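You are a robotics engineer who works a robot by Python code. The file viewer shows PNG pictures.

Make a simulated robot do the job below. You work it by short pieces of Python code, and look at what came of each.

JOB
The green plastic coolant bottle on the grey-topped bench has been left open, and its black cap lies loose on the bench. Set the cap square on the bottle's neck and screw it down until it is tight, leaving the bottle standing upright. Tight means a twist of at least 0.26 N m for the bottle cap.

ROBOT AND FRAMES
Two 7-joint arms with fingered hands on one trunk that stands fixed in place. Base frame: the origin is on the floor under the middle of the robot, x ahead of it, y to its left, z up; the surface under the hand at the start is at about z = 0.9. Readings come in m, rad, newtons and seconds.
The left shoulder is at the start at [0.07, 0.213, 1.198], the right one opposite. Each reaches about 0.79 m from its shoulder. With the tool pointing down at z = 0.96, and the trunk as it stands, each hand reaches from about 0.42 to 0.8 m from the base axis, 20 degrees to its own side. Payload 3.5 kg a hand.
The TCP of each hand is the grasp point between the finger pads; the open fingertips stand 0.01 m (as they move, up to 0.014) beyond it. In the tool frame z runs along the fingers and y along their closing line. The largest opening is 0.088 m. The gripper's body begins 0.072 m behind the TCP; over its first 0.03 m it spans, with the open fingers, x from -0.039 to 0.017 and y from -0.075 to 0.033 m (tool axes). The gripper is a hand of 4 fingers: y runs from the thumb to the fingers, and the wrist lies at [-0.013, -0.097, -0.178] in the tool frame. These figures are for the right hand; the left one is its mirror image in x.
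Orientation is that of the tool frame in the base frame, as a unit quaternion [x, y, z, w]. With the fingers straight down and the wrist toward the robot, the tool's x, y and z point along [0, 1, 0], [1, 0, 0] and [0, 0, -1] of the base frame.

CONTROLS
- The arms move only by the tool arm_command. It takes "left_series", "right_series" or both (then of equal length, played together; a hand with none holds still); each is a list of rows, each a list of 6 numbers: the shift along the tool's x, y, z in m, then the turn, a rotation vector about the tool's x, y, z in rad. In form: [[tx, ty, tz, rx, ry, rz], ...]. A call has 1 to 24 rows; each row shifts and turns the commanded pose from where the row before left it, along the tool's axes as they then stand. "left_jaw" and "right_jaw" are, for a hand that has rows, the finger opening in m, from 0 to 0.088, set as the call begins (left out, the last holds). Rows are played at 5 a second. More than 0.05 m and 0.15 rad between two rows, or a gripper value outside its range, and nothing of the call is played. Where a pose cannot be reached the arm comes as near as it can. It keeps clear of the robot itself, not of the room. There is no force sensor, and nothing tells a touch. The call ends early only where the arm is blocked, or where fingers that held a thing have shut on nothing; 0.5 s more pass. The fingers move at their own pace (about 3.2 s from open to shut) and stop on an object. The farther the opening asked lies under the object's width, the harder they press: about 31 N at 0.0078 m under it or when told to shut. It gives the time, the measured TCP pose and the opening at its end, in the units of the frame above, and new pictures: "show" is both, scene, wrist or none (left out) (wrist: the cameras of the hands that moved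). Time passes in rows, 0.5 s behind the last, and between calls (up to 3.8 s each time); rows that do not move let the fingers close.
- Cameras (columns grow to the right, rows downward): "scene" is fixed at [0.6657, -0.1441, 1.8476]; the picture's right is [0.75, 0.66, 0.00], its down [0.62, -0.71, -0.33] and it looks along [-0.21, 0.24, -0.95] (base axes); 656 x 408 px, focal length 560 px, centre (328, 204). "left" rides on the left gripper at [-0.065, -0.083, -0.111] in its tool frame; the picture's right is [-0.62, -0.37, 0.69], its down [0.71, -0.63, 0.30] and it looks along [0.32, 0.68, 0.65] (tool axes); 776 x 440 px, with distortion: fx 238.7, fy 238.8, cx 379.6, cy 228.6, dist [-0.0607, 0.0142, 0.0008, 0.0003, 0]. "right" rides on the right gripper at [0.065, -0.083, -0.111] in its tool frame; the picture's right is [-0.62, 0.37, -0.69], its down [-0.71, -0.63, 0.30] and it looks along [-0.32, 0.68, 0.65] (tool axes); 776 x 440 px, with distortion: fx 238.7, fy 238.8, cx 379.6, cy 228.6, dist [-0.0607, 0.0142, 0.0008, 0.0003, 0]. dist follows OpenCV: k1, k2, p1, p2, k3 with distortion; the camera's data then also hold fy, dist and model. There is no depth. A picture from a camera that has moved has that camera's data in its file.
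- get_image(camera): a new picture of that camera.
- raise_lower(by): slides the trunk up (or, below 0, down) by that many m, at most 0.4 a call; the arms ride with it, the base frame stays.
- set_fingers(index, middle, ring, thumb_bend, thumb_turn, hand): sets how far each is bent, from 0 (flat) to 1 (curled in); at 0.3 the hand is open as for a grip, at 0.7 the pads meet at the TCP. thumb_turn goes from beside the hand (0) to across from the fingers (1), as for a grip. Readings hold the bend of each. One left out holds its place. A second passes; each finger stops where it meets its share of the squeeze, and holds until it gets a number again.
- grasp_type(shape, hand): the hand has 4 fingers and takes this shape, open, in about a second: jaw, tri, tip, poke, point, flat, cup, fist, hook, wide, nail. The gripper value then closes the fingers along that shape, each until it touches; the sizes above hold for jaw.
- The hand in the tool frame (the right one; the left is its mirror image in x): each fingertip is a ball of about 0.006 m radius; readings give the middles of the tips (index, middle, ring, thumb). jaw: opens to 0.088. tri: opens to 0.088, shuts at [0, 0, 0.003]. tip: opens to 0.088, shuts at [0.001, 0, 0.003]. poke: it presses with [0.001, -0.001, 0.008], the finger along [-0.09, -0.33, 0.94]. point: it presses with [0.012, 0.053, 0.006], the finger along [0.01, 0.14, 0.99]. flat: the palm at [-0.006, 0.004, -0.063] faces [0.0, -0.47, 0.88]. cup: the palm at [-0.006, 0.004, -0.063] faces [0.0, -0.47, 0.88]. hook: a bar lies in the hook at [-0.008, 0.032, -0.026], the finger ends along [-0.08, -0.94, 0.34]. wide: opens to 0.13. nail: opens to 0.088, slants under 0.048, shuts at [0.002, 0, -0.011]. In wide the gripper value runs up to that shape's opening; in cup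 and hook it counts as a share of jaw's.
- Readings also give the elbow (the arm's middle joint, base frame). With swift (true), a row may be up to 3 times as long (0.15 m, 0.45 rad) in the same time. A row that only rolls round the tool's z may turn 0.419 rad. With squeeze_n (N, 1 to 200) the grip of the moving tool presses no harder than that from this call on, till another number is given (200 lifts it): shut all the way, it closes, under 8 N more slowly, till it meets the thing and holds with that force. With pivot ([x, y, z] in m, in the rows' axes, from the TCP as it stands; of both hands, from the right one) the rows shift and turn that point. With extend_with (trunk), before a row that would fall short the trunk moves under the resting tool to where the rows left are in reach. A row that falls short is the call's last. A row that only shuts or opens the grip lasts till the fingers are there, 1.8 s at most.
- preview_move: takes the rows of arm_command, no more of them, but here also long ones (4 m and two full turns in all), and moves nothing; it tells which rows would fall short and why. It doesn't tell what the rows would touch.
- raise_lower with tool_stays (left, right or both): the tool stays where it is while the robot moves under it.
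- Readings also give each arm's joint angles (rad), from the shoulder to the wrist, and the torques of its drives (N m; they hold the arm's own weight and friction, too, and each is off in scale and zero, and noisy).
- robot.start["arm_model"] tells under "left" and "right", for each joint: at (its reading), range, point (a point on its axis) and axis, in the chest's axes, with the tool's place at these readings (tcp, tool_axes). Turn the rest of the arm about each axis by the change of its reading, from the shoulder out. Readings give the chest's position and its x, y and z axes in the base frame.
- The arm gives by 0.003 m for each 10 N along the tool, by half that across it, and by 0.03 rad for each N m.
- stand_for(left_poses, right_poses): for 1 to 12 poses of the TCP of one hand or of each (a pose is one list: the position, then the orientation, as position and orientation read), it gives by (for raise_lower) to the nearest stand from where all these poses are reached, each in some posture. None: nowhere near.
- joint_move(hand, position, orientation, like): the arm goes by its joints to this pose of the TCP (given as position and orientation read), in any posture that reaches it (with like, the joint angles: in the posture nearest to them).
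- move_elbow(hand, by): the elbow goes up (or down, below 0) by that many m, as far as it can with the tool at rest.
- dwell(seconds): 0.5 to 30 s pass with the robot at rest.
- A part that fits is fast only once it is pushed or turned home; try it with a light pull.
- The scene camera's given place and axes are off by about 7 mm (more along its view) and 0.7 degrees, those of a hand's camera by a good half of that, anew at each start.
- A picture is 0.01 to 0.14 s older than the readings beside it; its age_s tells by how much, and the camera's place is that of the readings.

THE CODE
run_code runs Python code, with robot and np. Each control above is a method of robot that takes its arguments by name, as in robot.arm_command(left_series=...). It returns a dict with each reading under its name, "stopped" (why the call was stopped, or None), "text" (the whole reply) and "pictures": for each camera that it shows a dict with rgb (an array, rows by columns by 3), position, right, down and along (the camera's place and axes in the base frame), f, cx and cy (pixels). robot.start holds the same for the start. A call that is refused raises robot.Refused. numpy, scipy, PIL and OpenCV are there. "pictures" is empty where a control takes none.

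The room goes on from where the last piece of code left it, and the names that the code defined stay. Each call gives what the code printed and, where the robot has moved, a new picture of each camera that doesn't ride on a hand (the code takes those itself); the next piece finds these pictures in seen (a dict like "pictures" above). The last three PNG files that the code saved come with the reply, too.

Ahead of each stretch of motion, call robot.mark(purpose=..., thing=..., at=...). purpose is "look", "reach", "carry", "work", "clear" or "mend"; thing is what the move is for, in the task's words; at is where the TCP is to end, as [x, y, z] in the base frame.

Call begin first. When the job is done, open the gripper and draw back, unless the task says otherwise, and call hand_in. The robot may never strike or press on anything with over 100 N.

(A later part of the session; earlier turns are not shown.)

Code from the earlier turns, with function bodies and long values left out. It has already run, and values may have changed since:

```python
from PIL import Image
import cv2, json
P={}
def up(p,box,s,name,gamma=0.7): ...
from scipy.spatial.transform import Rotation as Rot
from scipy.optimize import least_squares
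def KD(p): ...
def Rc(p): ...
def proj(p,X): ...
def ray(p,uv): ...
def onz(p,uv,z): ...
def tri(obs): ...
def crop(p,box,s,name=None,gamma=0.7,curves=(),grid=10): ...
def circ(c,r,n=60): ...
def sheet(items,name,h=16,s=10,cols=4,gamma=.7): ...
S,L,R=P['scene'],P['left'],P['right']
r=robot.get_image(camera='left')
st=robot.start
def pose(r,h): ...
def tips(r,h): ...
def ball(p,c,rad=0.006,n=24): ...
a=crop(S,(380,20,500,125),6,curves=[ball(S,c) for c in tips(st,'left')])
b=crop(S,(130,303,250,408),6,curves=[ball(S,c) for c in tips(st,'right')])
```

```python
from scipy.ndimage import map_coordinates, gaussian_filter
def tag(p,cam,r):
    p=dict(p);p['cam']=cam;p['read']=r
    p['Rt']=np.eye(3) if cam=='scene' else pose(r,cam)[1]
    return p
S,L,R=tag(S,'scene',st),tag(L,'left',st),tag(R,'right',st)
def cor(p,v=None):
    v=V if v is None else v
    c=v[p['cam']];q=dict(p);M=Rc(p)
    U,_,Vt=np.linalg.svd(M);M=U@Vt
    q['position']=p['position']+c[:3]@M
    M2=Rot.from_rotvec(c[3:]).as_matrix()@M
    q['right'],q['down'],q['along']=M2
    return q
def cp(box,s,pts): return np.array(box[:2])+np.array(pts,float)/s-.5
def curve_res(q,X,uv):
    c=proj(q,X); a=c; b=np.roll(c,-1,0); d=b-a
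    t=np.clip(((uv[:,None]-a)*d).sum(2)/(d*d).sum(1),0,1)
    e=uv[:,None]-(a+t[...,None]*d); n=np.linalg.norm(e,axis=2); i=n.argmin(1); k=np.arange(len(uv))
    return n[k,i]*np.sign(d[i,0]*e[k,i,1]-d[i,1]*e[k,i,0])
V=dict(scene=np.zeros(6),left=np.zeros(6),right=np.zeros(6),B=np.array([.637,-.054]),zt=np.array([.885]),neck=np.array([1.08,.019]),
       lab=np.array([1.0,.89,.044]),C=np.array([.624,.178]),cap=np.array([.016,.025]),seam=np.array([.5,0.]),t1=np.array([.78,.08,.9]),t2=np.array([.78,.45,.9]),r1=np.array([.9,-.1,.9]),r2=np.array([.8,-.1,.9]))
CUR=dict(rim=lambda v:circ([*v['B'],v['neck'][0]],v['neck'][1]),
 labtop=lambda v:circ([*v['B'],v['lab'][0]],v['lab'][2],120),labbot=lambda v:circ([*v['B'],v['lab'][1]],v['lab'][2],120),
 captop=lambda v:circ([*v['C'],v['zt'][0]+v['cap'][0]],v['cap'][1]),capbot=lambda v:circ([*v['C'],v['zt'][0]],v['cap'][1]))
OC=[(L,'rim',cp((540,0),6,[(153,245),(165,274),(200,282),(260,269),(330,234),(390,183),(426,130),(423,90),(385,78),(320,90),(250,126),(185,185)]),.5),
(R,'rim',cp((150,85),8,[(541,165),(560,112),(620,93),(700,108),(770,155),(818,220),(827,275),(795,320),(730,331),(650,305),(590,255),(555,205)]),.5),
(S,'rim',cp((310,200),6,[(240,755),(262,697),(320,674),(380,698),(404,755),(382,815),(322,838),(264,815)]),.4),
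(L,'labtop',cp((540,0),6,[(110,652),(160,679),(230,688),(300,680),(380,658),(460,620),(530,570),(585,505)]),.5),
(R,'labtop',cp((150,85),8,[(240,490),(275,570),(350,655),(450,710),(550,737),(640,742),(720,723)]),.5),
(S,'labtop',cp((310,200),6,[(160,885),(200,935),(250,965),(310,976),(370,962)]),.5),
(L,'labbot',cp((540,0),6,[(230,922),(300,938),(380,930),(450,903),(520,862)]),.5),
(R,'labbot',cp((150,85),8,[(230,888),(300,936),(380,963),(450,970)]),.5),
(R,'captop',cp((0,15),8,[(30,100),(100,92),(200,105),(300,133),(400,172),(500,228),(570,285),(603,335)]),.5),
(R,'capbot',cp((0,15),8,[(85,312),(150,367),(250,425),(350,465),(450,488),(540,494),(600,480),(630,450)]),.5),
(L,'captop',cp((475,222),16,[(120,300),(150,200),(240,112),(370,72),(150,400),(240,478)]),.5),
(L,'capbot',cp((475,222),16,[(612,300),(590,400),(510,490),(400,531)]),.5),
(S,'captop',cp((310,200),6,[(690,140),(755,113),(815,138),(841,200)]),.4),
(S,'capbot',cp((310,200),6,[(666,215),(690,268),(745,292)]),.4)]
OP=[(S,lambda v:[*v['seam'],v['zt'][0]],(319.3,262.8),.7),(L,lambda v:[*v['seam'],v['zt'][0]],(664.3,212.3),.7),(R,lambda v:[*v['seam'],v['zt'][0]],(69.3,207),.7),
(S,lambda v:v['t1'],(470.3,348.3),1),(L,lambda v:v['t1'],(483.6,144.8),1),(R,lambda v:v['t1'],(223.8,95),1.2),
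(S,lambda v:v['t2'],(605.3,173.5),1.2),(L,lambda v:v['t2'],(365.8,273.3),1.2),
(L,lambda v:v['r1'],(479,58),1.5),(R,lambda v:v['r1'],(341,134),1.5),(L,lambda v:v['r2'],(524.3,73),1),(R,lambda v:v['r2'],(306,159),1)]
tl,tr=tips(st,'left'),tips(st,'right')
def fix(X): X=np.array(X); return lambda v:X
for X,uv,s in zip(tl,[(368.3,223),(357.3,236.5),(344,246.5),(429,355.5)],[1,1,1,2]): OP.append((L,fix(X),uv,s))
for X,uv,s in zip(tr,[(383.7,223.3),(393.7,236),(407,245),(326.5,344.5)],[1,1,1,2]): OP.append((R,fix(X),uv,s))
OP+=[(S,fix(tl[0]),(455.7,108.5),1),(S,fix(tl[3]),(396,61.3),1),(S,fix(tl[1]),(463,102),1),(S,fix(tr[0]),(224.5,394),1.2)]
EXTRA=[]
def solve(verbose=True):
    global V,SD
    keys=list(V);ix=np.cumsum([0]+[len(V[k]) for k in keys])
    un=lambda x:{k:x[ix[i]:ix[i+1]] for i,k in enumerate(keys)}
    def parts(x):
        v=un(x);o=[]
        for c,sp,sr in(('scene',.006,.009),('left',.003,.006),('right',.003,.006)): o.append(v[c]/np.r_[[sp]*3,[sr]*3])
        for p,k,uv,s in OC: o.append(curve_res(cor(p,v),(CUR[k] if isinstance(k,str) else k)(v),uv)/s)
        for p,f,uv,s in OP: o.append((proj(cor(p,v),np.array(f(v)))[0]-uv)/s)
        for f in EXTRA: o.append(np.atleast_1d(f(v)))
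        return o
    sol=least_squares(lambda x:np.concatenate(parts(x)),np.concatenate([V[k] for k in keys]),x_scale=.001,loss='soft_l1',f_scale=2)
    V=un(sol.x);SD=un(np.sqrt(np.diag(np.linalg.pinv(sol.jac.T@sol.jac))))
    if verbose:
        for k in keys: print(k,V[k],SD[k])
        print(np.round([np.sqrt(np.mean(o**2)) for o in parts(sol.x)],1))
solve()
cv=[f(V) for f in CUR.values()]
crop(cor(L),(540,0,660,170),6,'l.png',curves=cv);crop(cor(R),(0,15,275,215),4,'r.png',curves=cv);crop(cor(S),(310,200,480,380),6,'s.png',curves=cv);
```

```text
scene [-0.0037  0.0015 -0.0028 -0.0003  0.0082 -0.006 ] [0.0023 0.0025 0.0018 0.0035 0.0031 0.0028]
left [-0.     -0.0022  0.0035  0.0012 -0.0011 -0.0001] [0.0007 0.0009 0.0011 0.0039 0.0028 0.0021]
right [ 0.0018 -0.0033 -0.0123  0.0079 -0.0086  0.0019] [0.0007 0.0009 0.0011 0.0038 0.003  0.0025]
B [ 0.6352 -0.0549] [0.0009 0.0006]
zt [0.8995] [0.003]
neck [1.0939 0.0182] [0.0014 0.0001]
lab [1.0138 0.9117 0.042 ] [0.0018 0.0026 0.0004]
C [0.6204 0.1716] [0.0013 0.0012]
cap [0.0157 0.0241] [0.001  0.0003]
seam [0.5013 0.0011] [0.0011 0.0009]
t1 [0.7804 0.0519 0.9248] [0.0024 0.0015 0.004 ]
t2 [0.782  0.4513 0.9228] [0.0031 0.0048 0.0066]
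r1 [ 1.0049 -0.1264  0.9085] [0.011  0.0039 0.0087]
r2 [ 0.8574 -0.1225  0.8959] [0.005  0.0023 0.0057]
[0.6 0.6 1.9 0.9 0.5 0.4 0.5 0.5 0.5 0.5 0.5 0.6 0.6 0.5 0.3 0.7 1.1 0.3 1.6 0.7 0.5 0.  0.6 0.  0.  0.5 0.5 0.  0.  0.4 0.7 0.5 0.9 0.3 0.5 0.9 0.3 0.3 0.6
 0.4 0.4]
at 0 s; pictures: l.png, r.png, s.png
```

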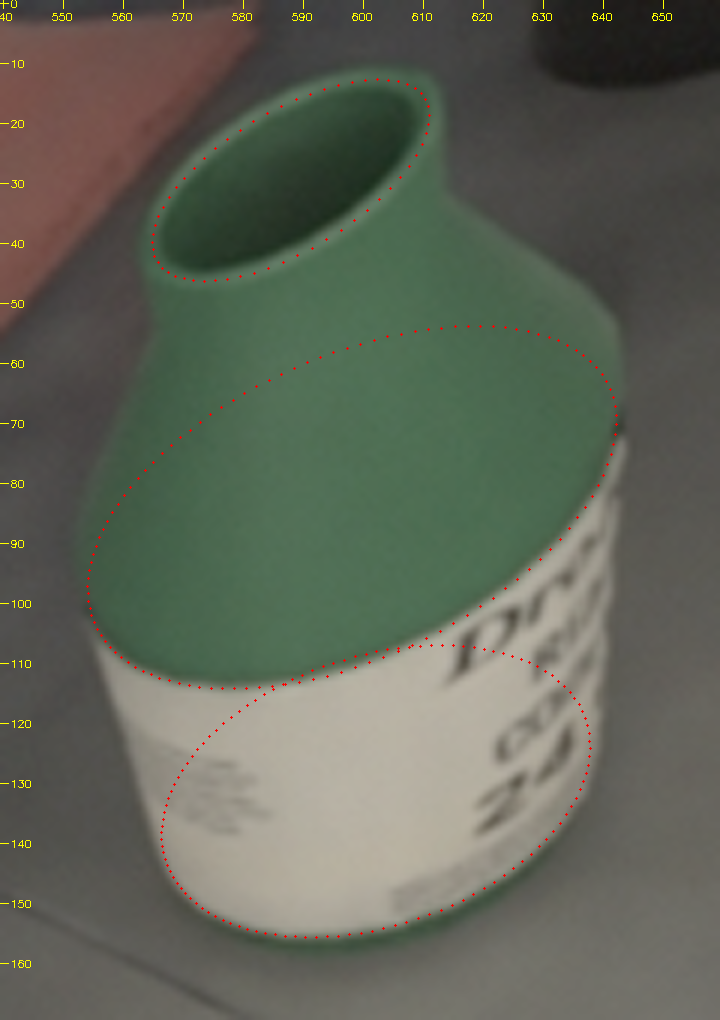

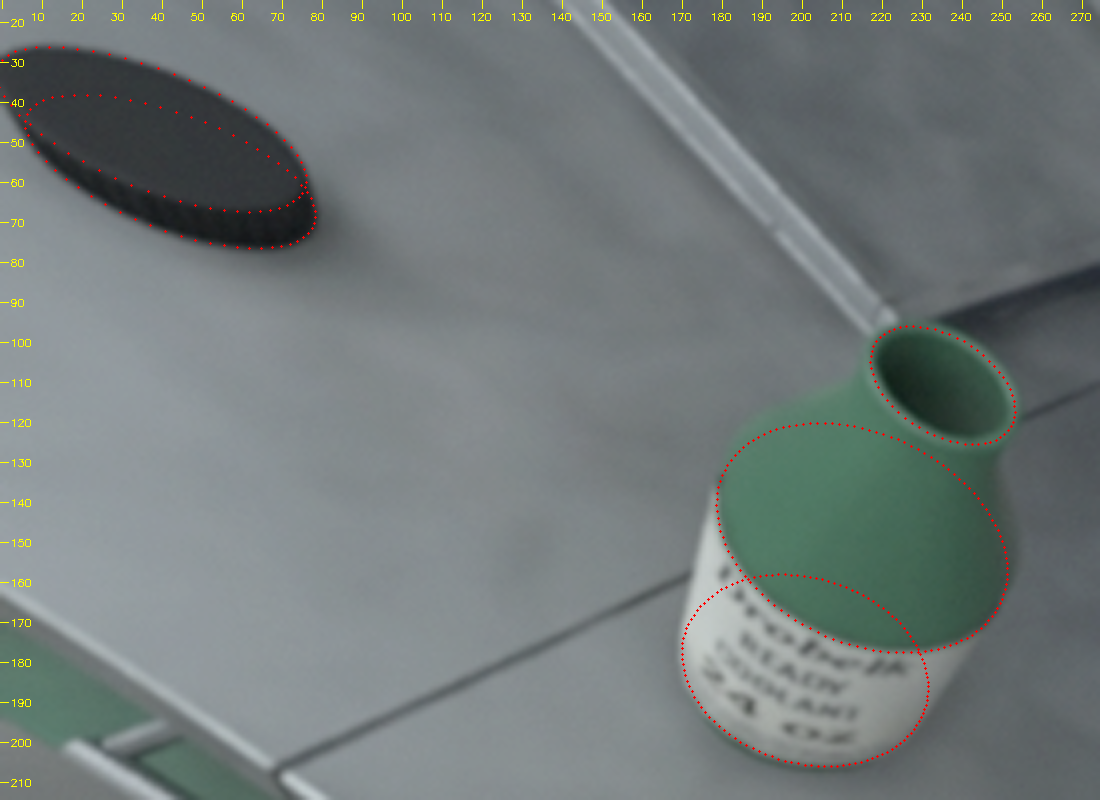

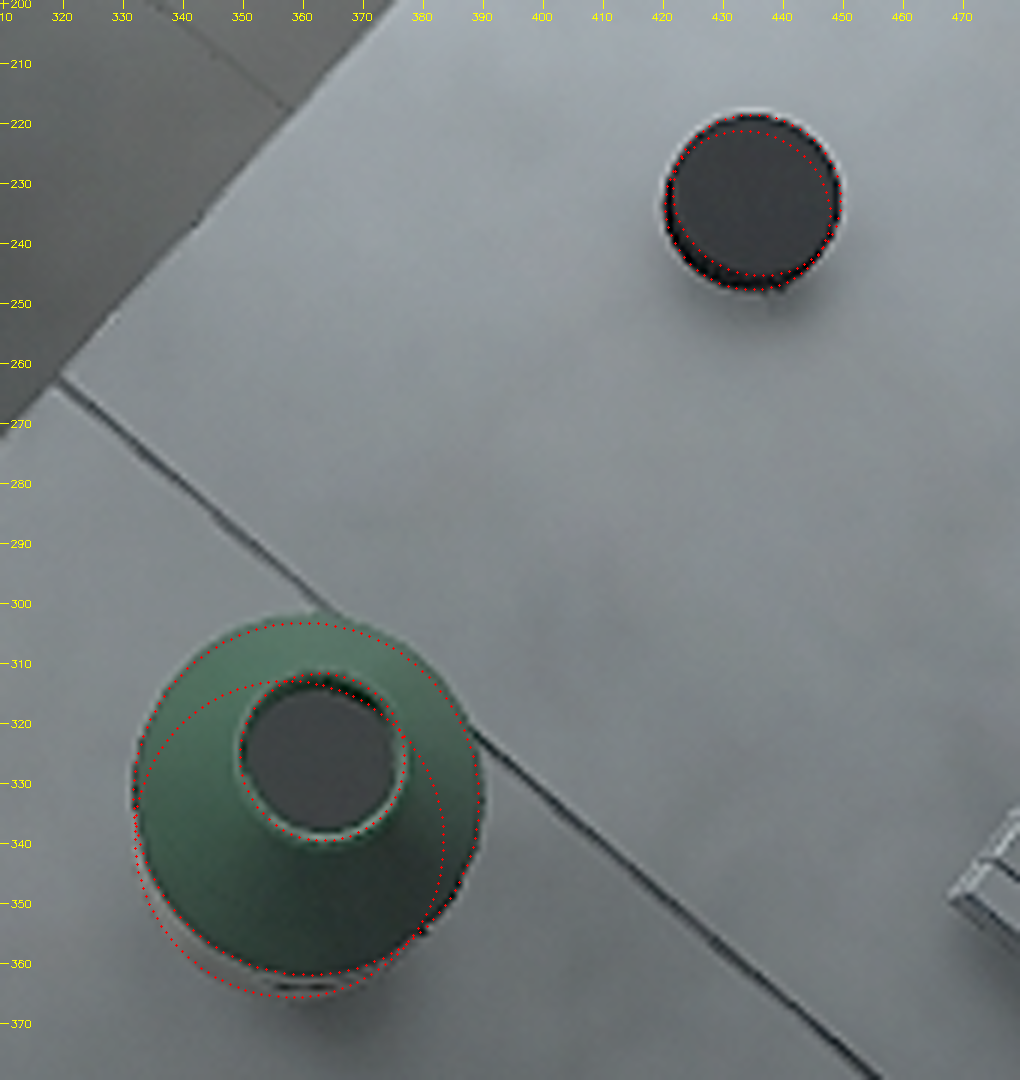

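```python
Rr=cor(R);Lc=cor(L)
print('mug base',onz(Rr,[(314,240),(330,264),(320,225)],.9),'top',onz(Rr,[(365,198),(395,250),(362,225)],1.0))
print('black bottle',onz(Rr,[(375,350)],.9), 'jug',onz(Lc,[(340,370)],.9), 'taps', onz(Lc,[(340,88),(289,166)],1.1))
AM=st['arm_model']
def fk(h,q,full=False):
    m=AM[h];Rm=np.eye(3);t=np.zeros(3);pts=[];axs=[]
    for i in range(7):
        p=np.array(m['point'][i]);a=np.array(m['axis'][i]);a=a/np.linalg.norm(a)
        pts.append(Rm@p+t);axs.append(Rm@a)
        Ri=Rot.from_rotvec(a*(q[i]-m['at'][i])).as_matrix()
        t=t+Rm@(p-Ri@p);Rm=Rm@Ri
    T=Rm@np.array(m['tcp'])+t;Ro=Rm@np.array(m['tool_axes']).T
    return (T,Ro,np.array(pts),np.array(axs)) if full else (T,Ro)
def jac(h,q):
    T,Ro,p,a=fk(h,q,True);return np.vstack([np.cross(a,T-p).T,a.T])
CH=np.array(st['chest position'])
def ik(h,X,Rm,q0,ch=None,w=1e-3,marg=.03):
    ch=CH if ch is None else ch
    rg=np.array(AM[h]['range']);lo=rg[:,0]+marg;hi=rg[:,1]-marg;q0=np.clip(q0,lo+1e-4,hi-1e-4)
    def f(q):
        T,Ro=fk(h,q);return np.r_[T+ch-X,.2*Rot.from_matrix(Ro@Rm.T).as_rotvec(),w*(q-q0)]
    def J(q):
        j=jac(h,q);j[3:]*=.2;return np.vstack([j,w*np.eye(7)])
    s=least_squares(f,q0,J,bounds=(lo,hi),max_nfev=60);return s.x,np.linalg.norm(s.fun[:6])
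D0=np.array([[0,1,0],[1,0,0],[0,0,-1.]]).T
def Rz(d): return Rot.from_euler('z',d,degrees=True).as_matrix()
def down(y): return Rz(y)@D0
N=np.array([*V['B'],1.09])
for h,y0 in(('left',-30),('right',15)):
  for dz in (0,):
    q0,_=ik(h,N,down(y0),AM[h]['at'],CH+[0,0,dz])
    for sg in(1,-1):
        q=q0
        for y in range(y0,y0+sg*130,sg*10):
            q,e=ik(h,N,down(y),q,CH+[0,0,dz]);print(h,dz,y,np.round(q,2),round(e,4),fk(h,q,True)[2][3]+CH)
            if e>.003:break
```

```text
mug base [[ 0.7135 -0.2601  0.9   ]
 [ 0.699  -0.3204  0.9   ]
 [ 0.7517 -0.2492  0.9   ]] top [[ 0.811  -0.264   1.    ]
 [ 0.7763 -0.3897  1.    ]
 [ 0.7521 -0.2923  1.    ]]
black bottle [[ 0.6199 -0.5241  0.9   ]] jug [[0.6435 0.6663 0.9   ]] taps [[1.1601 0.1497 1.1   ]
 [1.1708 0.4304 1.1   ]]
left 0 -30 [ 2.1  -0.09  0.9   0.99  0.66 -0.4  -0.7 ] 0.0 [0.3309 0.1629 1.331 ]
left 0 -20 [ 2.11 -0.14  0.91  0.98  0.77 -0.34 -0.56] 0.0 [0.3273 0.1491 1.332 ]
left 0 -10 [ 2.11 -0.21  0.91  0.92  0.88 -0.32 -0.43] 0.0 [0.3234 0.1299 1.329 ]
left 0 0 [ 2.09 -0.3   0.88  0.81  0.99 -0.33 -0.32] 0.0 [0.3184 0.1051 1.3202]
left 0 10 [ 2.02 -0.37  0.98  0.62  1.18 -0.25 -0.33] 0.0039 [0.3172 0.083  1.2994]
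left 0 -30 [ 2.1  -0.09  0.9   0.99  0.66 -0.4  -0.7 ] 0.0 [0.3309 0.1629 1.331 ]
left 0 -40 [ 2.08 -0.06  0.88  0.96  0.56 -0.49 -0.84] 0.0 [0.3344 0.1712 1.3268]
left 0 -50 [ 2.06 -0.06  0.86  0.9   0.47 -0.62 -0.98] 0.0 [0.3381 0.1737 1.3195]
left 0 -60 [ 2.02 -0.07  0.82  0.8   0.38 -0.77 -1.09] 0.0 [0.3423 0.1702 1.3084]
left 0 -70 [ 1.96 -0.11  0.77  0.65  0.27 -0.96 -1.19] 0.0 [0.347  0.16   1.2911]
left 0 -80 [ 1.84 -0.2   0.69  0.35  0.12 -1.22 -1.22] 0.0 [0.3515 0.1372 1.254 ]
left 0 -90 [ 1.77 -0.22  0.67  0.2  -0.   -1.36 -1.28] 0.01 [0.3526 0.1291 1.2326]
right 0 15 [ 2.28  0.07  0.64  1.32  0.51 -0.32 -0.39] 0.0 [ 0.3081 -0.2166  1.3755]
right 0 25 [ 2.27  0.11  0.62  1.31  0.4  -0.37 -0.54] 0.0 [ 0.3102 -0.2298  1.3719]
right 0 35 [ 2.25  0.14  0.61  1.27  0.3  -0.46 -0.69] 0.0 [ 0.3136 -0.2392  1.3658]
right 0 45 [ 2.22  0.16  0.59  1.21  0.2  -0.57 -0.83] 0.0 [ 0.3187 -0.2446  1.3572]
right 0 55 [ 2.17  0.16  0.58  1.12  0.11 -0.7  -0.95] 0.0 [ 0.3253 -0.246   1.346 ]
right 0 65 [ 2.12  0.16  0.58  1.01  0.03 -0.85 -1.06] 0.0 [ 0.3335 -0.2435  1.3314]
right 0 75 [ 2.04  0.13  0.58  0.85 -0.05 -1.02 -1.16] 0.0 [ 0.343  -0.2368  1.3122]
right 0 85 [ 1.94  0.09  0.61  0.65 -0.11 -1.23 -1.25] 0.0 [ 0.3534 -0.2235  1.2854]
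right 0 95 [ 1.76 -0.04  0.67  0.2  -0.   -1.55 -1.48] 0.0012 [ 0.3628 -0.1826  1.234 ]
right 0 105 [ 1.76 -0.05  0.67  0.2   0.   -1.61 -1.63] 0.013 [ 0.3627 -0.1807  1.2332]
right 0 15 [ 2.28  0.07  0.64  1.32  0.51 -0.32 -0.39] 0.0 [ 0.3081 -0.2166  1.3755]
right 0 5 [ 2.29  0.01  0.65  1.3   0.63 -0.29 -0.24] 0.0 [ 0.3073 -0.1999  1.376 ]
right 0 -5 [ 2.28 -0.05  0.66  1.26  0.75 -0.3  -0.09] 0.0 [ 0.3076 -0.1805  1.3731]
right 0 -15 [ 2.26 -0.13  0.66  1.18  0.87 -0.34  0.03] 0.0 [ 0.3087 -0.1586  1.366 ]
right 0 -25 [ 2.22 -0.21  0.63  1.07  0.98 -0.41  0.13] 0.0 [ 0.3102 -0.1343  1.3537]
right 0 -35 [ 2.17 -0.32  0.56  0.9   1.09 -0.53  0.2 ] 0.0 [ 0.3114 -0.1066  1.3339]
right 0 -45 [ 2.04 -0.37  0.65  0.62  1.35 -0.48  0.1 ] 0.0068 [ 0.32   -0.0899  1.2998]
at 0 s; pictures: none, as the robot has not moved
```

```python
from scipy.spatial.transform import Slerp
CMD={h:pose(st,h) for h in('left','right')}
def rows_for(h,poses):
    p,Rm=CMD[h];o=[]
    for q,Q in poses:
        o.append([*map(float,Rm.T@(q-p)),*map(float,Rot.from_matrix(Rm.T@Q).as_rotvec())]);p,Rm=q,Q
    return o
def ease(n,a=.25):
    t=(np.arange(n)+.5)/n;v=np.minimum(1,np.minimum(t,1-t)/a);return np.cumsum(v)/v.sum()
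def bez(pts,s):
    pts=[np.array(p,float) for p in pts]
    while len(pts)>1: pts=[(1-s)*a+s*b for a,b in zip(pts,pts[1:])]
    return pts[0]
def path(h,X,Rm=None,n=10,via=(),frm=None,a=.25):
    p0,R0=CMD[h] if frm is None else frm;Rm=R0 if Rm is None else Rm
    sl=Slerp([0,1],Rot.from_matrix([R0,Rm]))
    return [(bez([p0,*via,X],s),sl(min(s,1)).as_matrix()) for s in ease(n,a)]
def side(psi):
    c,s=np.cos(np.radians(psi)),np.sin(np.radians(psi));return np.array([[0,0,1],[s,-c,0],[c,s,0.]]).T
Sc=cor(S)
t,Rm=pose(st,'left')
for n,a,b in(('thumb mcp',(407,49),(355,319)),('idx pip',(453,93),(341,214))):
    X,e=tri([(Sc,a),(Lc,b)]);print(n,(X-t)@Rm,e)
for psi in(45,55,65):
    Rb=side(psi);G=np.array([*V['B'],.98])+Rb[:,2]*.004;pre=G-Rb[:,2]*.065
    pr=path('right',pre,Rb,16,via=[pre-Rb[:,2]*.07+[0,0,.02]]);pr2=path('right',G,Rb,6,frm=pr[-1])
    q=AM['right']['at']
    for X,Q in pr+pr2: q,e=ik('right',X,Q,q)
    print(psi,q,e,fk('right',q,True)[2][[3,5]]+CH)
    print(robot.preview_move(right_series=rows_for('right',pr+pr2))['text'])
pl=path('left',[*V['C'],.965],down(-15),16,via=[[*V['C'],1.08]]);pl2=path('left',[*V['C'],.915],None,6,frm=pl[-1])
print(robot.preview_move(left_series=rows_for('left',pl+pl2))['text'])
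ps=[pl[-1],(np.array([*V['C'],1.13]),down(-10)),(N+[0,0,.03],down(0)),(N,down(0))]+[(N,down(y)) for y in range(-10,-95,-5)]
print(robot.preview_move(left_series=rows_for('left',ps)))
ps=ps[:4]+[(N,down(y)) for y in range(2,22,2)]
print(robot.preview_move(left_series=rows_for('left',ps))['text'])
for dz in(0,-.05,-.1,-.15):
  print(dz,[ (y,round(ik('right',np.array([*V['C'],.915]),down(y),[1.5,-.2,1.2,.8,.5,-.5,-.5],CH+[0,0,dz])[1],4)) for y in(20,30,40,50,60)])
```

```text
thumb mcp [-0.0049 -0.036  -0.0444] [array([ 0.0048, -0.0131]), array([ 0.0336, -0.0267])]
idx pip [-0.0076  0.0394 -0.0286] [array([-0.0004,  0.0006]), array([-0.0011,  0.0006])]
45 [ 1.3439  0.3873  0.8426  1.4862 -1.0358  0.9609 -0.2561] 3.8941879776840423e-07 [[ 0.3401 -0.3048  1.1175]
 [ 0.4437 -0.1093  0.9674]]
every row is in reach
right fingertips at the last pose, as now bent (base frame): [[0.673, -0.087, 0.986], [0.675, -0.087, 0.972], [0.673, -0.089, 0.958], [0.603, -0.018, 0.98]]
55 [ 1.3624  0.471   0.8522  1.4856 -0.927   0.7118 -0.1601] 1.992425911081674e-07 [[ 0.3333 -0.3278  1.1244]
 [ 0.4561 -0.1417  0.9674]]
every row is in reach
right fingertips at the last pose, as now bent (base frame): [[0.678, -0.079, 0.986], [0.679, -0.079, 0.972], [0.678, -0.082, 0.958], [0.596, -0.024, 0.981]]
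65 [ 1.3628  0.5292  0.8803  1.4324 -0.8446  0.4452 -0.0859] 1.3325009424482243e-07 [[ 0.3267 -0.343   1.1266]
 [ 0.4738 -0.1715  0.9674]]
every row is in reach
right fingertips at the last pose, as now bent (base frame): [[0.682, -0.072, 0.986], [0.683, -0.071, 0.972], [0.682, -0.074, 0.958], [0.591, -0.031, 0.981]]
every row is in reach
left fingertips at the last pose, as now bent (base frame): [[0.665, 0.153, 0.913], [0.67, 0.166, 0.912], [0.674, 0.18, 0.915], [0.571, 0.183, 0.914]]
{'stopped': None, 'text': 'left hand would fall short: row 21 (row 21: the arm is stretched; short by 0.002 m and 0.105 rad; no clear posture reaches the last pose from here; it does with the tool turned by [0.0, -0.524, 0.0] rad about the base axes; with extend_with the robot looks for a place from which the rows are in reach)\nleft fingertips at the last pose, as now bent (base frame): [[0.629, -0.105, 1.088], [0.643, -0.106, 1.087], [0.657, -0.106, 1.09], [0.634, -0.006, 1.089]]', 'left hand would fall short': 'row 21 (row 21: the arm is stretched; short by 0.002 m and 0.105 rad; no clear posture reaches the last pose from here; it does with the tool turned by [0.0, -0.524, 0.0] rad about the base axes; with extend_with the robot looks for a place from which the rows are in reach)', 'left fingertips at the last pose, as now bent (base frame)': [[0.629, -0.105, 1.088], [0.643, -0.106, 1.087], [0.657, -0.106, 1.09], [0.634, -0.006, 1.089]], 'pictures': {}}
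left hand would fall short: row 9, 10, 11, 12, 13, 14 (row 9: the arm can't take that pose from this posture; short by 0.001 m and 0.07 rad; another posture of the arm reaches the last pose; with extend_with the robot looks for a place from which the rows are in reach)
left fingertips at the last pose, as now bent (base frame): [[0.681, -0.044, 1.088], [0.678, -0.03, 1.087], [0.673, -0.017, 1.09], [0.587, -0.073, 1.089]]
0 [(20, np.float64(0.0091)), (30, np.float64(0.0074)), (40, np.float64(0.0121)), (50, np.float64(0.0122)), (60, np.float64(0.0146))]
-0.05 [(20, np.float64(0.0087)), (30, np.float64(0.0065)), (40, np.float64(0.0093)), (50, np.float64(0.0087)), (60, np.float64(0.0105))]
-0.1 [(20, np.float64(0.0116)), (30, np.float64(0.0124)), (40, np.float64(0.0089)), (50, np.float64(0.0076)), (60, np.float64(0.0089))]
-0.15 [(20, np.float64(0.0206)), (30, np.float64(0.0146)), (40, np.float64(0.0105)), (50, np.float64(0.0087)), (60, np.float64(0.0095))]
at 0 s; pictures: scene
```

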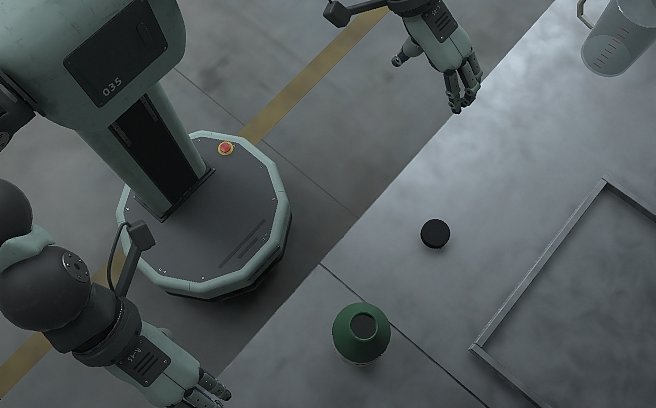

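```python
LOG=[]
def show(r,hs=('left','right')):
    print('t',r['time_s'],'stopped',r['stopped'],'chest',r['chest position'])
    for h in hs:
        p,Rm=pose(r,h);print(h,p,'err mm',np.round((p-CMD[h][0])*1e3,1),'rot err',Rot.from_matrix(Rm@CMD[h][1].T).as_rotvec(),'w',r[h+'_width'],'bend',r[h+'_bend'])
        print('  tips',r[h+'_fingertips']);print('  q',r[h+'_joint angles'],'tau',r[h+'_joint torques'])
    ex={k:v for k,v in r.items() if k not in st and k!='text'}
    if ex: print(ex)
def go(left=None,right=None,**kw):
    global last
    a={}
    if left: a['left_series']=rows_for('left',left)
    if right: a['right_series']=rows_for('right',right)
    r=robot.arm_command(**a,**kw)
    if left: CMD['left']=left[-1]
    if right: CMD['right']=right[-1]
    last=r;LOG.append((dict(CMD),r));show(r);return r
def snap(c): return tag(robot.get_image(camera=c)['pictures'][c],c,last)
Rb=side(55);G=np.array([*V['B'],.982])+Rb@[0,.002,.004]
pr=path('right',G,Rb,20,via=[G-Rb[:,2]*.17+[0,0,.03],G-Rb[:,2]*.11])
sl=Slerp([0,1],Rot.from_matrix([CMD['right'][1],Rb]))
pr=[(X,sl(min(1,s)).as_matrix()) for (X,_),s in zip(pr,np.r_[ease(15,.15),np.ones(5)])]
pl=path('left',[*V['C'],.955],down(0),20,via=[[*V['C'],1.08]])
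for X,Q in pr:
    k=X+np.array([[0,-.072,-.01],[.005,.073,-.01],[-.023,.073,-.01],[0,0,-.06],[.065,-.083,-.111]])@Q.T
    print(X,np.linalg.norm(k[:,:2]-V['B'],axis=1)-.042)
rw=np.array(rows_for('right',pr));print(np.linalg.norm(rw[:,:3],axis=1).max(),np.linalg.norm(rw[:,3:],axis=1).max())
pv=robot.preview_move(left_series=rows_for('left',pl),right_series=rows_for('right',pr))['text'];print(pv)
ok=min((np.linalg.norm((X+np.array([[0,-.072,-.01],[.005,.073,-.01]])@Q.T)[:,:2]-V['B'],axis=1)-.042).min() for X,Q in pr)>.02
if ok and 'every row is in reach' in pv and np.linalg.norm(rw[:,3:],axis=1).max()<.15:
    robot.mark(purpose='reach',thing='green coolant bottle (right hand) and its black cap (left hand)',at=[float(x) for x in G])
    robot.grasp_type(shape='wide',hand='right');robot.grasp_type(shape='tri',hand='left')
    go(pl,pr,left_jaw=.068)
    L1,R1,S1=snap('left'),snap('right'),snap('scene')
    cv=[f(V) for f in CUR.values()]
    crop(cor(L1),(0,0,776,440),2,'l.png',curves=cv,grid=50);crop(cor(R1),(0,0,776,440),2,'r.png',curves=cv,grid=50)
```

```text
[ 0.5239 -0.2286  1.2076] [0.2103 0.1318 0.1592 0.1659 0.182 ]
[ 0.525  -0.2263  1.196 ] [0.2073 0.1321 0.1595 0.1682 0.1845]
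[ 0.5269 -0.2225  1.1775] [0.2021 0.1323 0.1594 0.1711 0.1885]
[ 0.5299 -0.2169  1.1533] [0.1947 0.131  0.1572 0.1719 0.1913]
[ 0.534  -0.2095  1.1253] [0.1851 0.1279 0.1528 0.1702 0.1925]
[ 0.539  -0.2009  1.0978] [0.1737 0.1236 0.1468 0.1666 0.1925]
[ 0.5445 -0.1918  1.074 ] [0.1616 0.1188 0.1399 0.1618 0.1918]
[ 0.5506 -0.1821  1.0536] [0.1488 0.1134 0.1321 0.1557 0.1902]
[ 0.5572 -0.1718  1.0363] [0.1352 0.1074 0.1232 0.148  0.1876]
[ 0.5644 -0.1609  1.0219] [0.1209 0.1005 0.1133 0.1387 0.1837]
[ 0.5722 -0.1492  1.0103] [0.1061 0.0928 0.1024 0.1277 0.1784]
[ 0.5806 -0.1368  1.001 ] [0.0908 0.0841 0.0904 0.1148 0.1714]
[ 0.5897 -0.1236  0.9939] [0.0755 0.0747 0.0776 0.1    0.1628]
[ 0.5994 -0.1096  0.9887] [0.0611 0.0638 0.0645 0.0832 0.1508]
[ 0.6099 -0.0946  0.9851] [0.0482 0.0522 0.0522 0.065  0.1355]
[ 0.6199 -0.0803  0.9832] [0.0384 0.0428 0.0428 0.0476 0.1202]
[ 0.628  -0.0686  0.9824] [0.0324 0.0371 0.0371 0.0333 0.108 ]
[ 0.6341 -0.0599  0.9821] [0.0295 0.0344 0.0344 0.0227 0.0992]
[ 0.6378 -0.0546  0.982 ] [0.0285 0.0334 0.0334 0.0162 0.094 ]
[ 0.6391 -0.0528  0.982 ] [0.0283 0.0332 0.0332 0.014  0.0922]
0.02930537061437488 0.12994905988481498
every row is in reach
left fingertips at the last pose, as now bent (base frame): [[0.668, 0.166, 0.952], [0.669, 0.18, 0.951], [0.669, 0.194, 0.954], [0.569, 0.171, 0.953]]
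right fingertips at the last pose, as now bent (base frame): [[0.68, -0.081, 0.988], [0.681, -0.08, 0.974], [0.679, -0.083, 0.96], [0.598, -0.025, 0.983]]
t 7.0 stopped None chest [0.005, 0.0003, 1.1988]
left [0.6191 0.1706 0.9542] err mm [-1.3 -1.  -0.8] rot err [0.0014 0.0014 0.    ] w 0.0677 bend [0.39, 0.39, 0.95, 0.39, 0.99]
  tips [[-0.0067, 0.0399, 0.0028], [0.0073, 0.0402, 0.0034], [0.0215, -0.0065, -0.0456], [0.0002, -0.0401, 0.0031]]
  q [2.014, 0.421, 0.777, 1.541, 0.689, 0.164, -0.447] tau [15.99, -1.72, 5.14, -4.13, -0.34, 0.22, 0.24]
right [ 0.6377 -0.0555  0.9839] err mm [-1.4 -2.7  1.9] rot err [-0.0038  0.0012  0.004 ] w 0.1294 bend [0.13, 0.15, 0.12, 0.0, 1.0]
  tips [[0.0045, 0.0698, -0.0119], [-0.0095, 0.0709, -0.0106], [-0.0231, 0.0707, -0.0139], [0.0001, -0.0719, -0.0129]]
  q [1.389, 0.485, 0.833, 1.517, -0.937, 0.717, -0.168] tau [10.74, 0.82, 5.15, -0.13, -1.41, -0.15, -0.01]
{"left joints allow a turn about the tool's z of": [1.745, -1.222], "right joints allow a turn about the tool's z of": [3.316, -1.047]}
Traceback (most recent call last):
  File "code8", line 37, in <module>
    crop(cor(L1),(0,0,776,440),2,'l.png',curves=cv,grid=50);crop(cor(R1),(0,0,776,440),2,'r.png',curves=cv,grid=50)
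    ~~~~^^^^^^^^^^^^^^^^^^^^^^^^^^^^^^^^^^^^^^^^^^^^^^^^^^^
  File "code2", line 39, in crop
    for q in uv: cv2.circle(im,(int(round(q[0])),int(round(q[1]))),1,(255,0,0),-1)
                 ~~~~~~~~~~^^^^^^^^^^^^^^^^^^^^^^^^^^^^^^^^^^^^^^^^^^^^^^^^^^^^^^^
cv2.error: OpenCV(4.12.0) :-1: error: (-5:Bad argument) in function 'circle'
> Overload resolution failed:
>  - Can't parse 'center'. Sequence item with index 1 has a wrong type
>  - Can't parse 'center'. Sequence item with index 1 has a wrong type
at 7 s; pictures: scene
```

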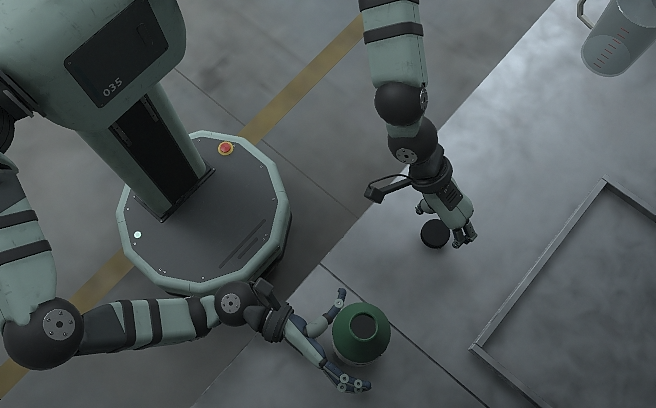

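```python
_crop=crop
def crop(p,box,s,name=None,gamma=0.7,curves=(),grid=10):
    cs=[]
    for X in curves:
        X=np.atleast_2d(X);uv=proj(p,X);m=(np.abs(uv)<2000).all(1)&((X-p['position'])@p['along']>0.01)
        if m.any(): cs.append(X[m])
    return _crop(p,box,s,name,gamma,cs,grid)
crop(cor(L1),(0,0,776,440),2,'l.png',curves=cv+[ball(L1,c) for c in tips(last,'left')],grid=50);crop(cor(R1),(0,0,776,440),2,'r.png',curves=cv+[ball(R1,c) for c in tips(last,'right')],grid=50)
crop(cor(S1),(280,170,490,408),5,'s.png',curves=cv+[ball(S1,c) for h in('left','right') for c in tips(last,h)])
for h,p in (('left',L1),('right',R1)):
    t,Rm=pose(last,h); print((p['position']-t)@Rm, Rc(p)@Rm)
print(last['text'])
```

```text
[-0.0653 -0.0823 -0.1119] [[-0.622  -0.3675  0.6914]
 [ 0.7132 -0.6305  0.3063]
 [ 0.3234  0.6836  0.6542]]
[ 0.0627 -0.082  -0.1092] [[-0.6196  0.3682 -0.6931]
 [-0.7151 -0.629   0.3051]
 [-0.3236  0.6847  0.6531]]
time_s: 7.0
left_position: [0.6191, 0.1706, 0.9542]
left_orientation: [0.707, 0.707, 0.0, -0.001]
left_width: 0.0677
left_shape: tri
left_bend: [0.39, 0.39, 0.95, 0.39, 0.99]
left_fingertips: [[-0.0067, 0.0399, 0.0028], [0.0073, 0.0402, 0.0034], [0.0215, -0.0065, -0.0456], [0.0002, -0.0401, 0.0031]]
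left_joint angles: [2.014, 0.421, 0.777, 1.541, 0.689, 0.164, -0.447]
left_joint torques: [15.99, -1.72, 5.14, -4.13, -0.34, 0.22, 0.24]
left_elbow: [0.3302, 0.3138, 1.3003]
right_position: [0.6377, -0.0555, 0.9839]
right_orientation: [0.628, 0.329, 0.626, -0.327]
right_width: 0.1294
right_shape: wide
right_bend: [0.13, 0.15, 0.12, 0.0, 1.0]
right_fingertips: [[0.0045, 0.0698, -0.0119], [-0.0095, 0.0709, -0.0106], [-0.0231, 0.0707, -0.0139], [0.0001, -0.0719, -0.0129]]
right_joint angles: [1.389, 0.485, 0.833, 1.517, -0.937, 0.717, -0.168]
right_joint torques: [10.74, 0.82, 5.15, -0.13, -1.41, -0.15, -0.01]
right_elbow: [0.3353, -0.3331, 1.1292]
left joints allow a turn about the tool's z of: [1.745, -1.222]
right joints allow a turn about the tool's z of: [3.316, -1.047]
trunk travel left (down, up): [-0.761, 0.079]
chest position: [0.005, 0.0003, 1.1988]
chest axes: [[1.0, 0.0, -0.0038], [0.0, 1.0, 0.0], [0.0038, 0.0, 1.0]]
at 7 s; pictures: l.png, r.png, s.png
```

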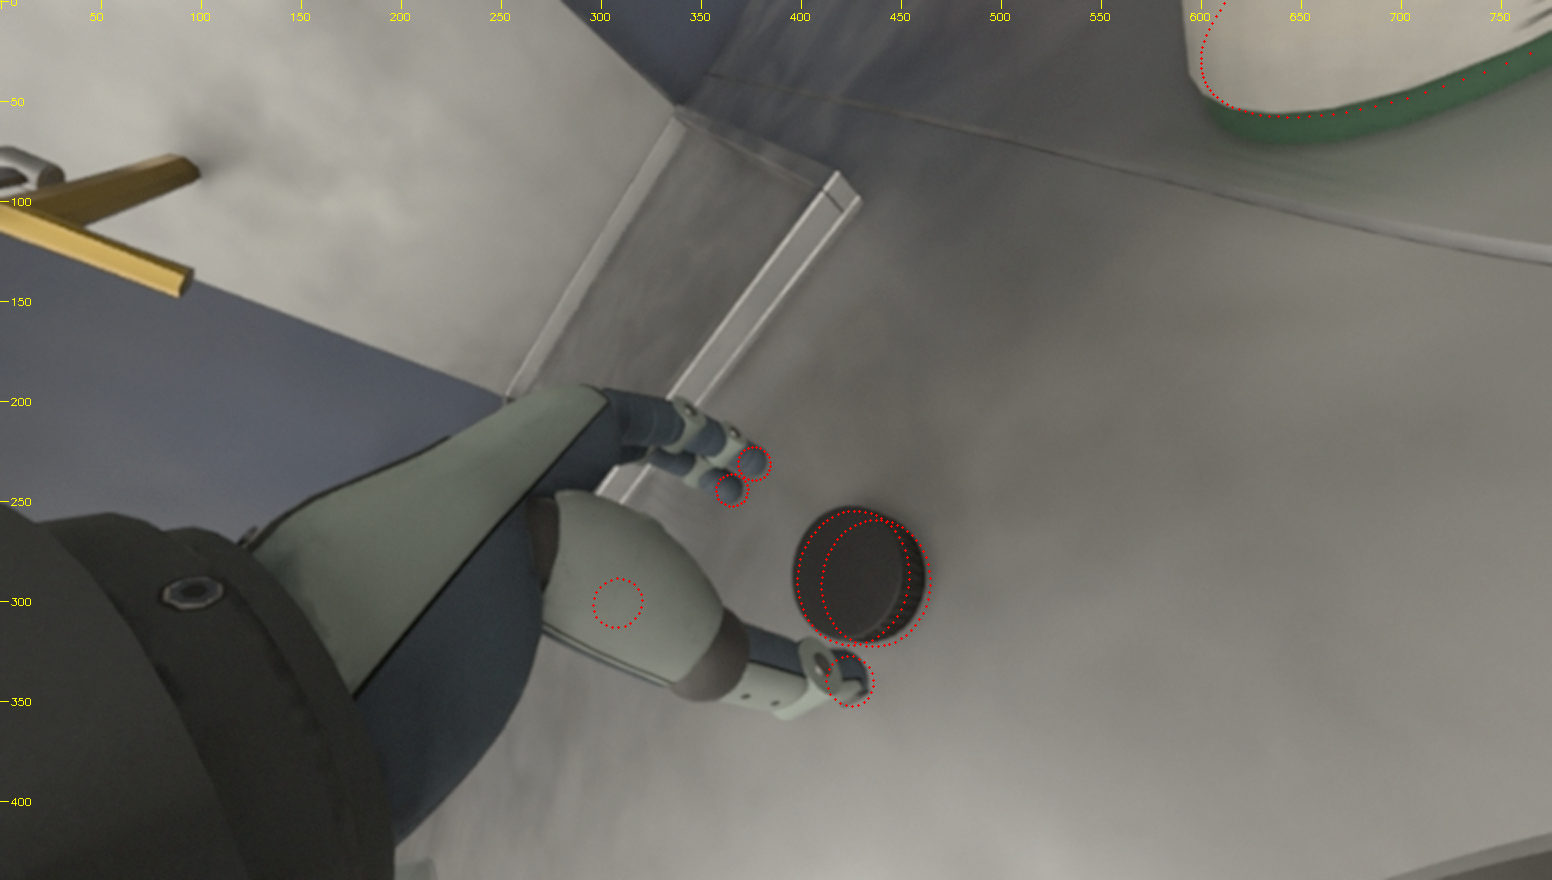

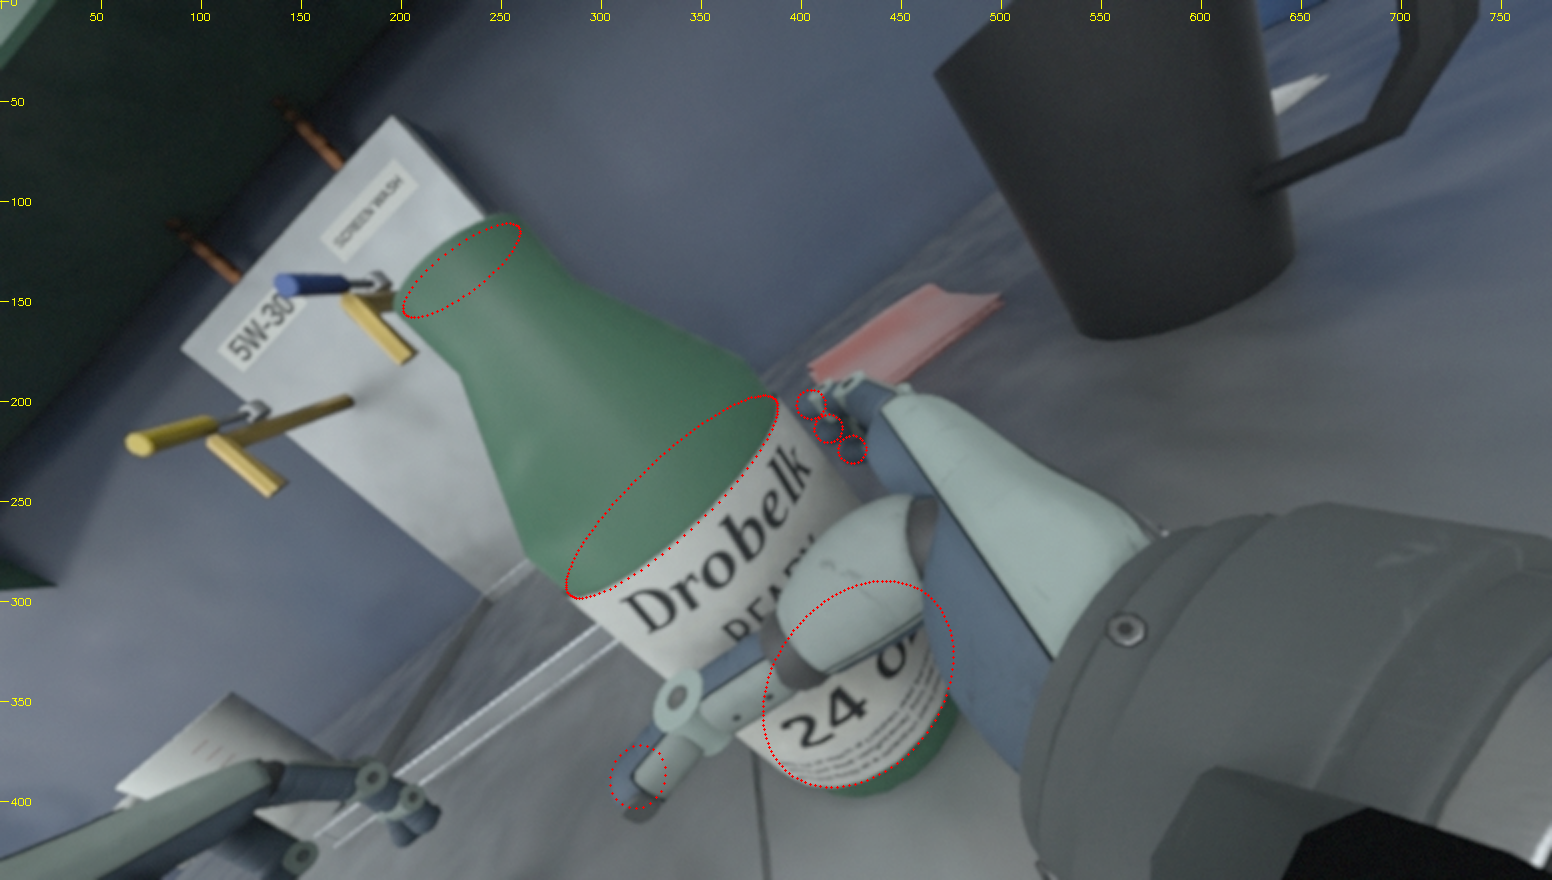

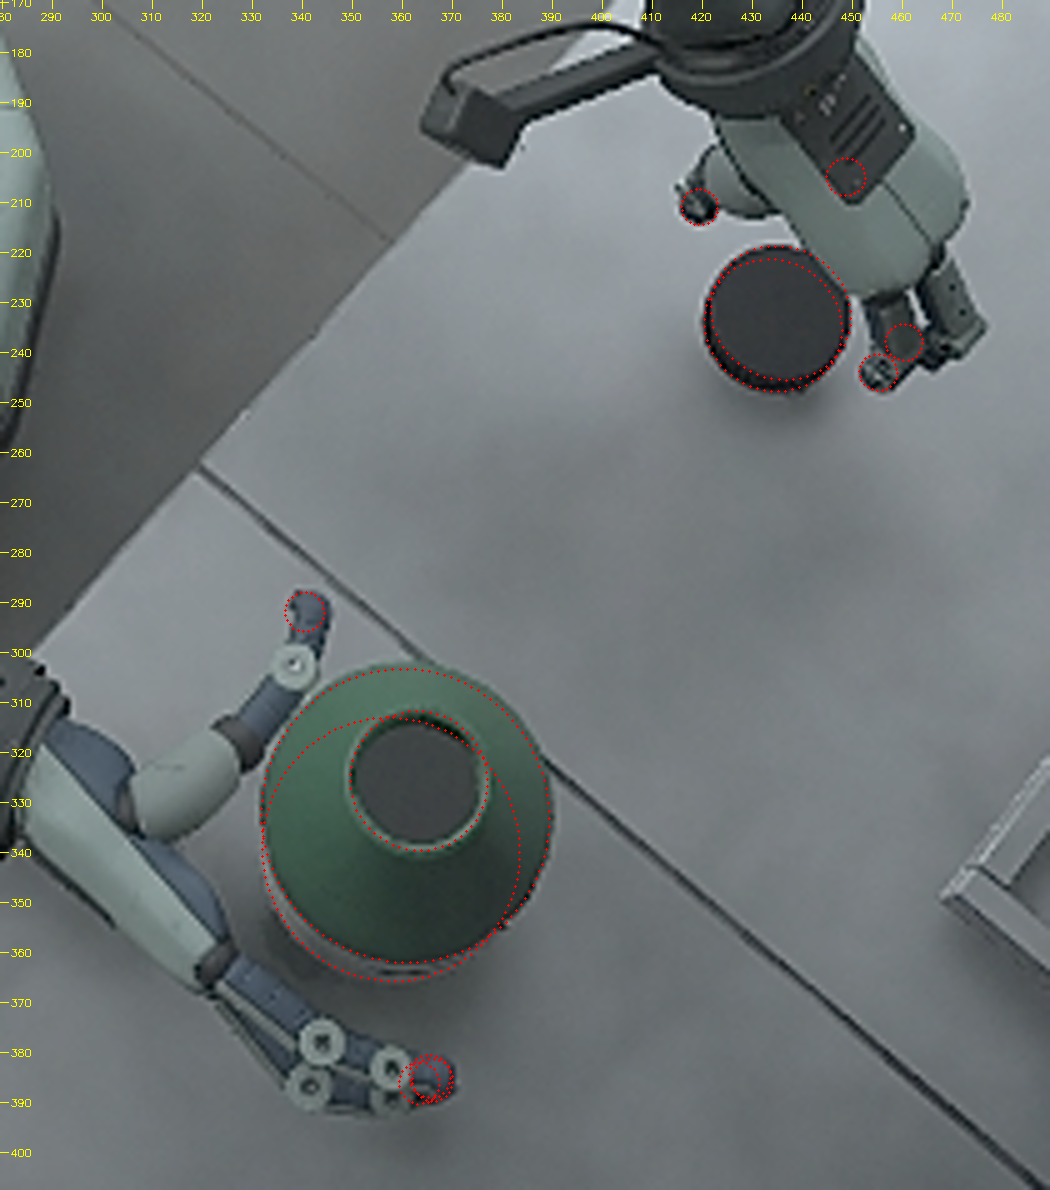

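```python
NOM=dict(left=np.array([-.065,-.083,-.111]),right=np.array([.065,-.083,-.111]))
def dk(r,h): return 'd_%s_%g'%(h,r['time_s'])
def addpic(p):
    h=p['cam'];r=p['read'];k=dk(r,h)
    if h!='scene' and k not in V:
        V[k]=np.zeros(6);t,Rm=pose(r,h);e=p['position']-(t+Rm@NOM[h])
        EXTRA.append(lambda v:np.r_[v[k][:3]/.001,(v[k][:3]-e)/.0007,v[k][3:]/.001])
def cor(p,v=None):
    v=V if v is None else v
    h=p['cam'];c=v[h];q=dict(p);M=Rc(p);U,_,Vt=np.linalg.svd(M);M=U@Vt;pos=p['position']
    if h!='scene' and dk(p['read'],h) in v:
        d=v[dk(p['read'],h)];t=np.array(p['read'][h+'_position']);pos=t+d[:3]+p['Rt']@NOM[h];c=c+np.r_[0,0,0,d[3:]]
    q['position']=pos+c[:3]@M
    q['right'],q['down'],q['along']=Rot.from_rotvec(c[3:]).as_matrix()@M
    return q
def tipf(r,h,i):
    X=tips(r,h)[i];k=dk(r,h);return lambda v:X+v[k][:3]
def edges(p,X,chan,sign,rng=4,thr=2.):
    q=cor(p);uv=proj(q,X);im=gaussian_filter(chan(p['rgb'].astype(float)),.7)
    tg=np.gradient(uv,axis=0);n=np.c_[tg[:,1],-tg[:,0]];n/=np.linalg.norm(n,axis=1)[:,None]
    n*=np.sign(((uv-uv.mean(0))*n).sum())
    s=np.arange(-rng,rng+.01,.1);o=[]
    for a,b in zip(uv,n):
        pts=a+s[:,None]*b
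        if pts.min()<1 or pts[:,0].max()>im.shape[1]-2 or pts[:,1].max()>im.shape[0]-2: continue
        g=sign*np.gradient(map_coordinates(im,pts[:,::-1].T,order=3),s);i=g.argmax()
        if g[i]>thr and 2<i<len(s)-3:o.append(pts[i])
    return np.array(o)
lum=lambda a:a.mean(2);grn=lambda a:a[...,1]-(a[...,0]+a[...,2])/2
def arc(p,c,r,a0,a1,n=14):
    d=cor(p)['position']-np.array(c);a=np.arctan2(d[1],d[0])+np.radians(np.linspace(a0,a1,n))
    return np.array(c)+r*np.c_[np.cos(a),np.sin(a),0*a]
r1=last
for p in(L,R,L1,R1): addpic(p)
OP[:]=OP[:12]
for i,uv,s in zip(range(4),[(368.3,223),(357.3,236.5),(344,246.5),(429,355.5)],[1,1,1,2.5]): OP.append((L,tipf(st,'left',i),uv,s))
for i,uv,s in zip(range(4),[(383.7,223.3),(393.7,236),(407,245),(326.5,344.5)],[1,1,1,2.5]): OP.append((R,tipf(st,'right',i),uv,s))
OP+=[(S,tipf(st,'left',0),(455.7,108.5),1),(S,tipf(st,'left',3),(396,61.3),1),(S,tipf(st,'left',1),(463,102),1),(S,tipf(st,'right',0),(224.5,394),1.2),
 (S1,tipf(r1,'right',3),(341.5,291.5),.6),(S1,tipf(r1,'right',0),(366.5,384.5),.6),(S1,tipf(r1,'left',3),(419.7,210.8),.6),(S1,tipf(r1,'left',0),(455.8,244),.7),
 (L1,lambda v:v['t1'],(418,85.5),1.5)]
ct=[*V['C'],V['zt'][0]+V['cap'][0]];cb=[*V['C'],V['zt'][0]]
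new=[(L1,'captop',edges(L1,arc(L1,ct,V['cap'][1],100,260),lum,1),.6),(L1,'capbot',edges(L1,arc(L1,cb,V['cap'][1],-75,75),lum,1),.6),
(L1,'labbot',edges(L1,arc(L1,[*V['B'],V['lab'][1]],V['lab'][2],-60,60),lum,-1,8),1.5),
(R1,'labtop',edges(R1,arc(R1,[*V['B'],V['lab'][0]],V['lab'][2],-60,60),lum,1),.7),(R1,'labbot',edges(R1,arc(R1,[*V['B'],V['lab'][1]],V['lab'][2],-55,25),lum,-1,2.5),.7)]
OC+=new;print([len(x[2]) for x in new])
solve()
cv=[f(V) for f in CUR.values()]
crop(cor(L1),(340,200,480,360),6,'l.png',curves=cv,gamma=.5);crop(cor(R1),(180,90,490,410),3,'r.png',curves=cv,grid=50)
for h in('left','right'): print(h,'true-cmd',pose(r1,h)[0]+V[dk(r1,h)][:3]-CMD[h][0])
t,Rm=pose(r1,'right');print('bottle in right tool',(np.r_[V['B'],t[2]]-t-V[dk(r1,'right')][:3])@Rm)
```

```text
[14, 14, 9, 11, 14]
scene [-0.0014  0.0021 -0.0029 -0.0002  0.0116 -0.0031] [0.002  0.0022 0.0018 0.0026 0.0023 0.0024]
left [ 0.001  -0.0014  0.0032 -0.0006 -0.0015  0.0038] [0.0006 0.0006 0.0008 0.0026 0.0024 0.0021]
right [ 0.0021 -0.0032 -0.0107  0.0055 -0.0085  0.0026] [0.0006 0.0007 0.0008 0.003  0.0024 0.0018]
B [ 0.6357 -0.0552] [0.0006 0.0005]
zt [0.9016] [0.0011]
neck [1.0942 0.0182] [0.0006 0.0001]
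lab [1.0144 0.9132 0.0421] [0.0008 0.0009 0.0003]
C [0.62   0.1701] [0.0007 0.0006]
cap [0.0158 0.0241] [0.0007 0.0002]
seam [0.502  0.0002] [0.0008 0.0008]
t1 [0.7805 0.0521 0.925 ] [0.0016 0.0011 0.002 ]
t2 [0.7801 0.4493 0.9243] [0.0027 0.0043 0.0062]
r1 [ 1.0039 -0.1259  0.9111] [0.0103 0.0037 0.0077]
r2 [ 0.8569 -0.1223  0.8982] [0.0044 0.0021 0.0045]
d_left_0 [-0.0004 -0.0003 -0.0005  0.0003  0.0003  0.0003] [0.0006 0.0005 0.0005 0.001  0.001  0.001 ]
d_right_0 [ 0.002  -0.0007 -0.0008  0.     -0.0002 -0.    ] [0.0006 0.0005 0.0006 0.001  0.001  0.001 ]
d_left_7 [ 0.0001 -0.0005  0.0006 -0.0003 -0.0004 -0.0002] [0.0005 0.0005 0.0005 0.001  0.001  0.001 ]
d_right_7 [ 0.0011  0.001  -0.0015  0.0001  0.      0.0001] [0.0005 0.0005 0.0006 0.001  0.001  0.001 ]
[0.6 0.6 1.7 0.9 0.5 0.4 0.4 0.5 0.5 0.5 0.6 0.7 0.7 0.5 0.5 0.7 0.9 0.2 0.3 0.5 0.2 0.3 0.3 1.9 0.8 0.6 0.3 0.6 0.1 0.1 0.4 0.4 0.  0.  0.4 0.8 0.4 0.7 0.4
 0.6 0.7 0.6 0.4 0.7 0.5 0.2 0.1 0.4 0.2 0.3 0.3 0.5 0.9 0.5 0.9]
left true-cmd [-0.0012 -0.0014 -0.0002]
right true-cmd [-0.0002 -0.0018  0.0004]
bottle in right tool [ 0.0015 -0.0022 -0.0023]
at 7 s; pictures: l.png, r.png
```

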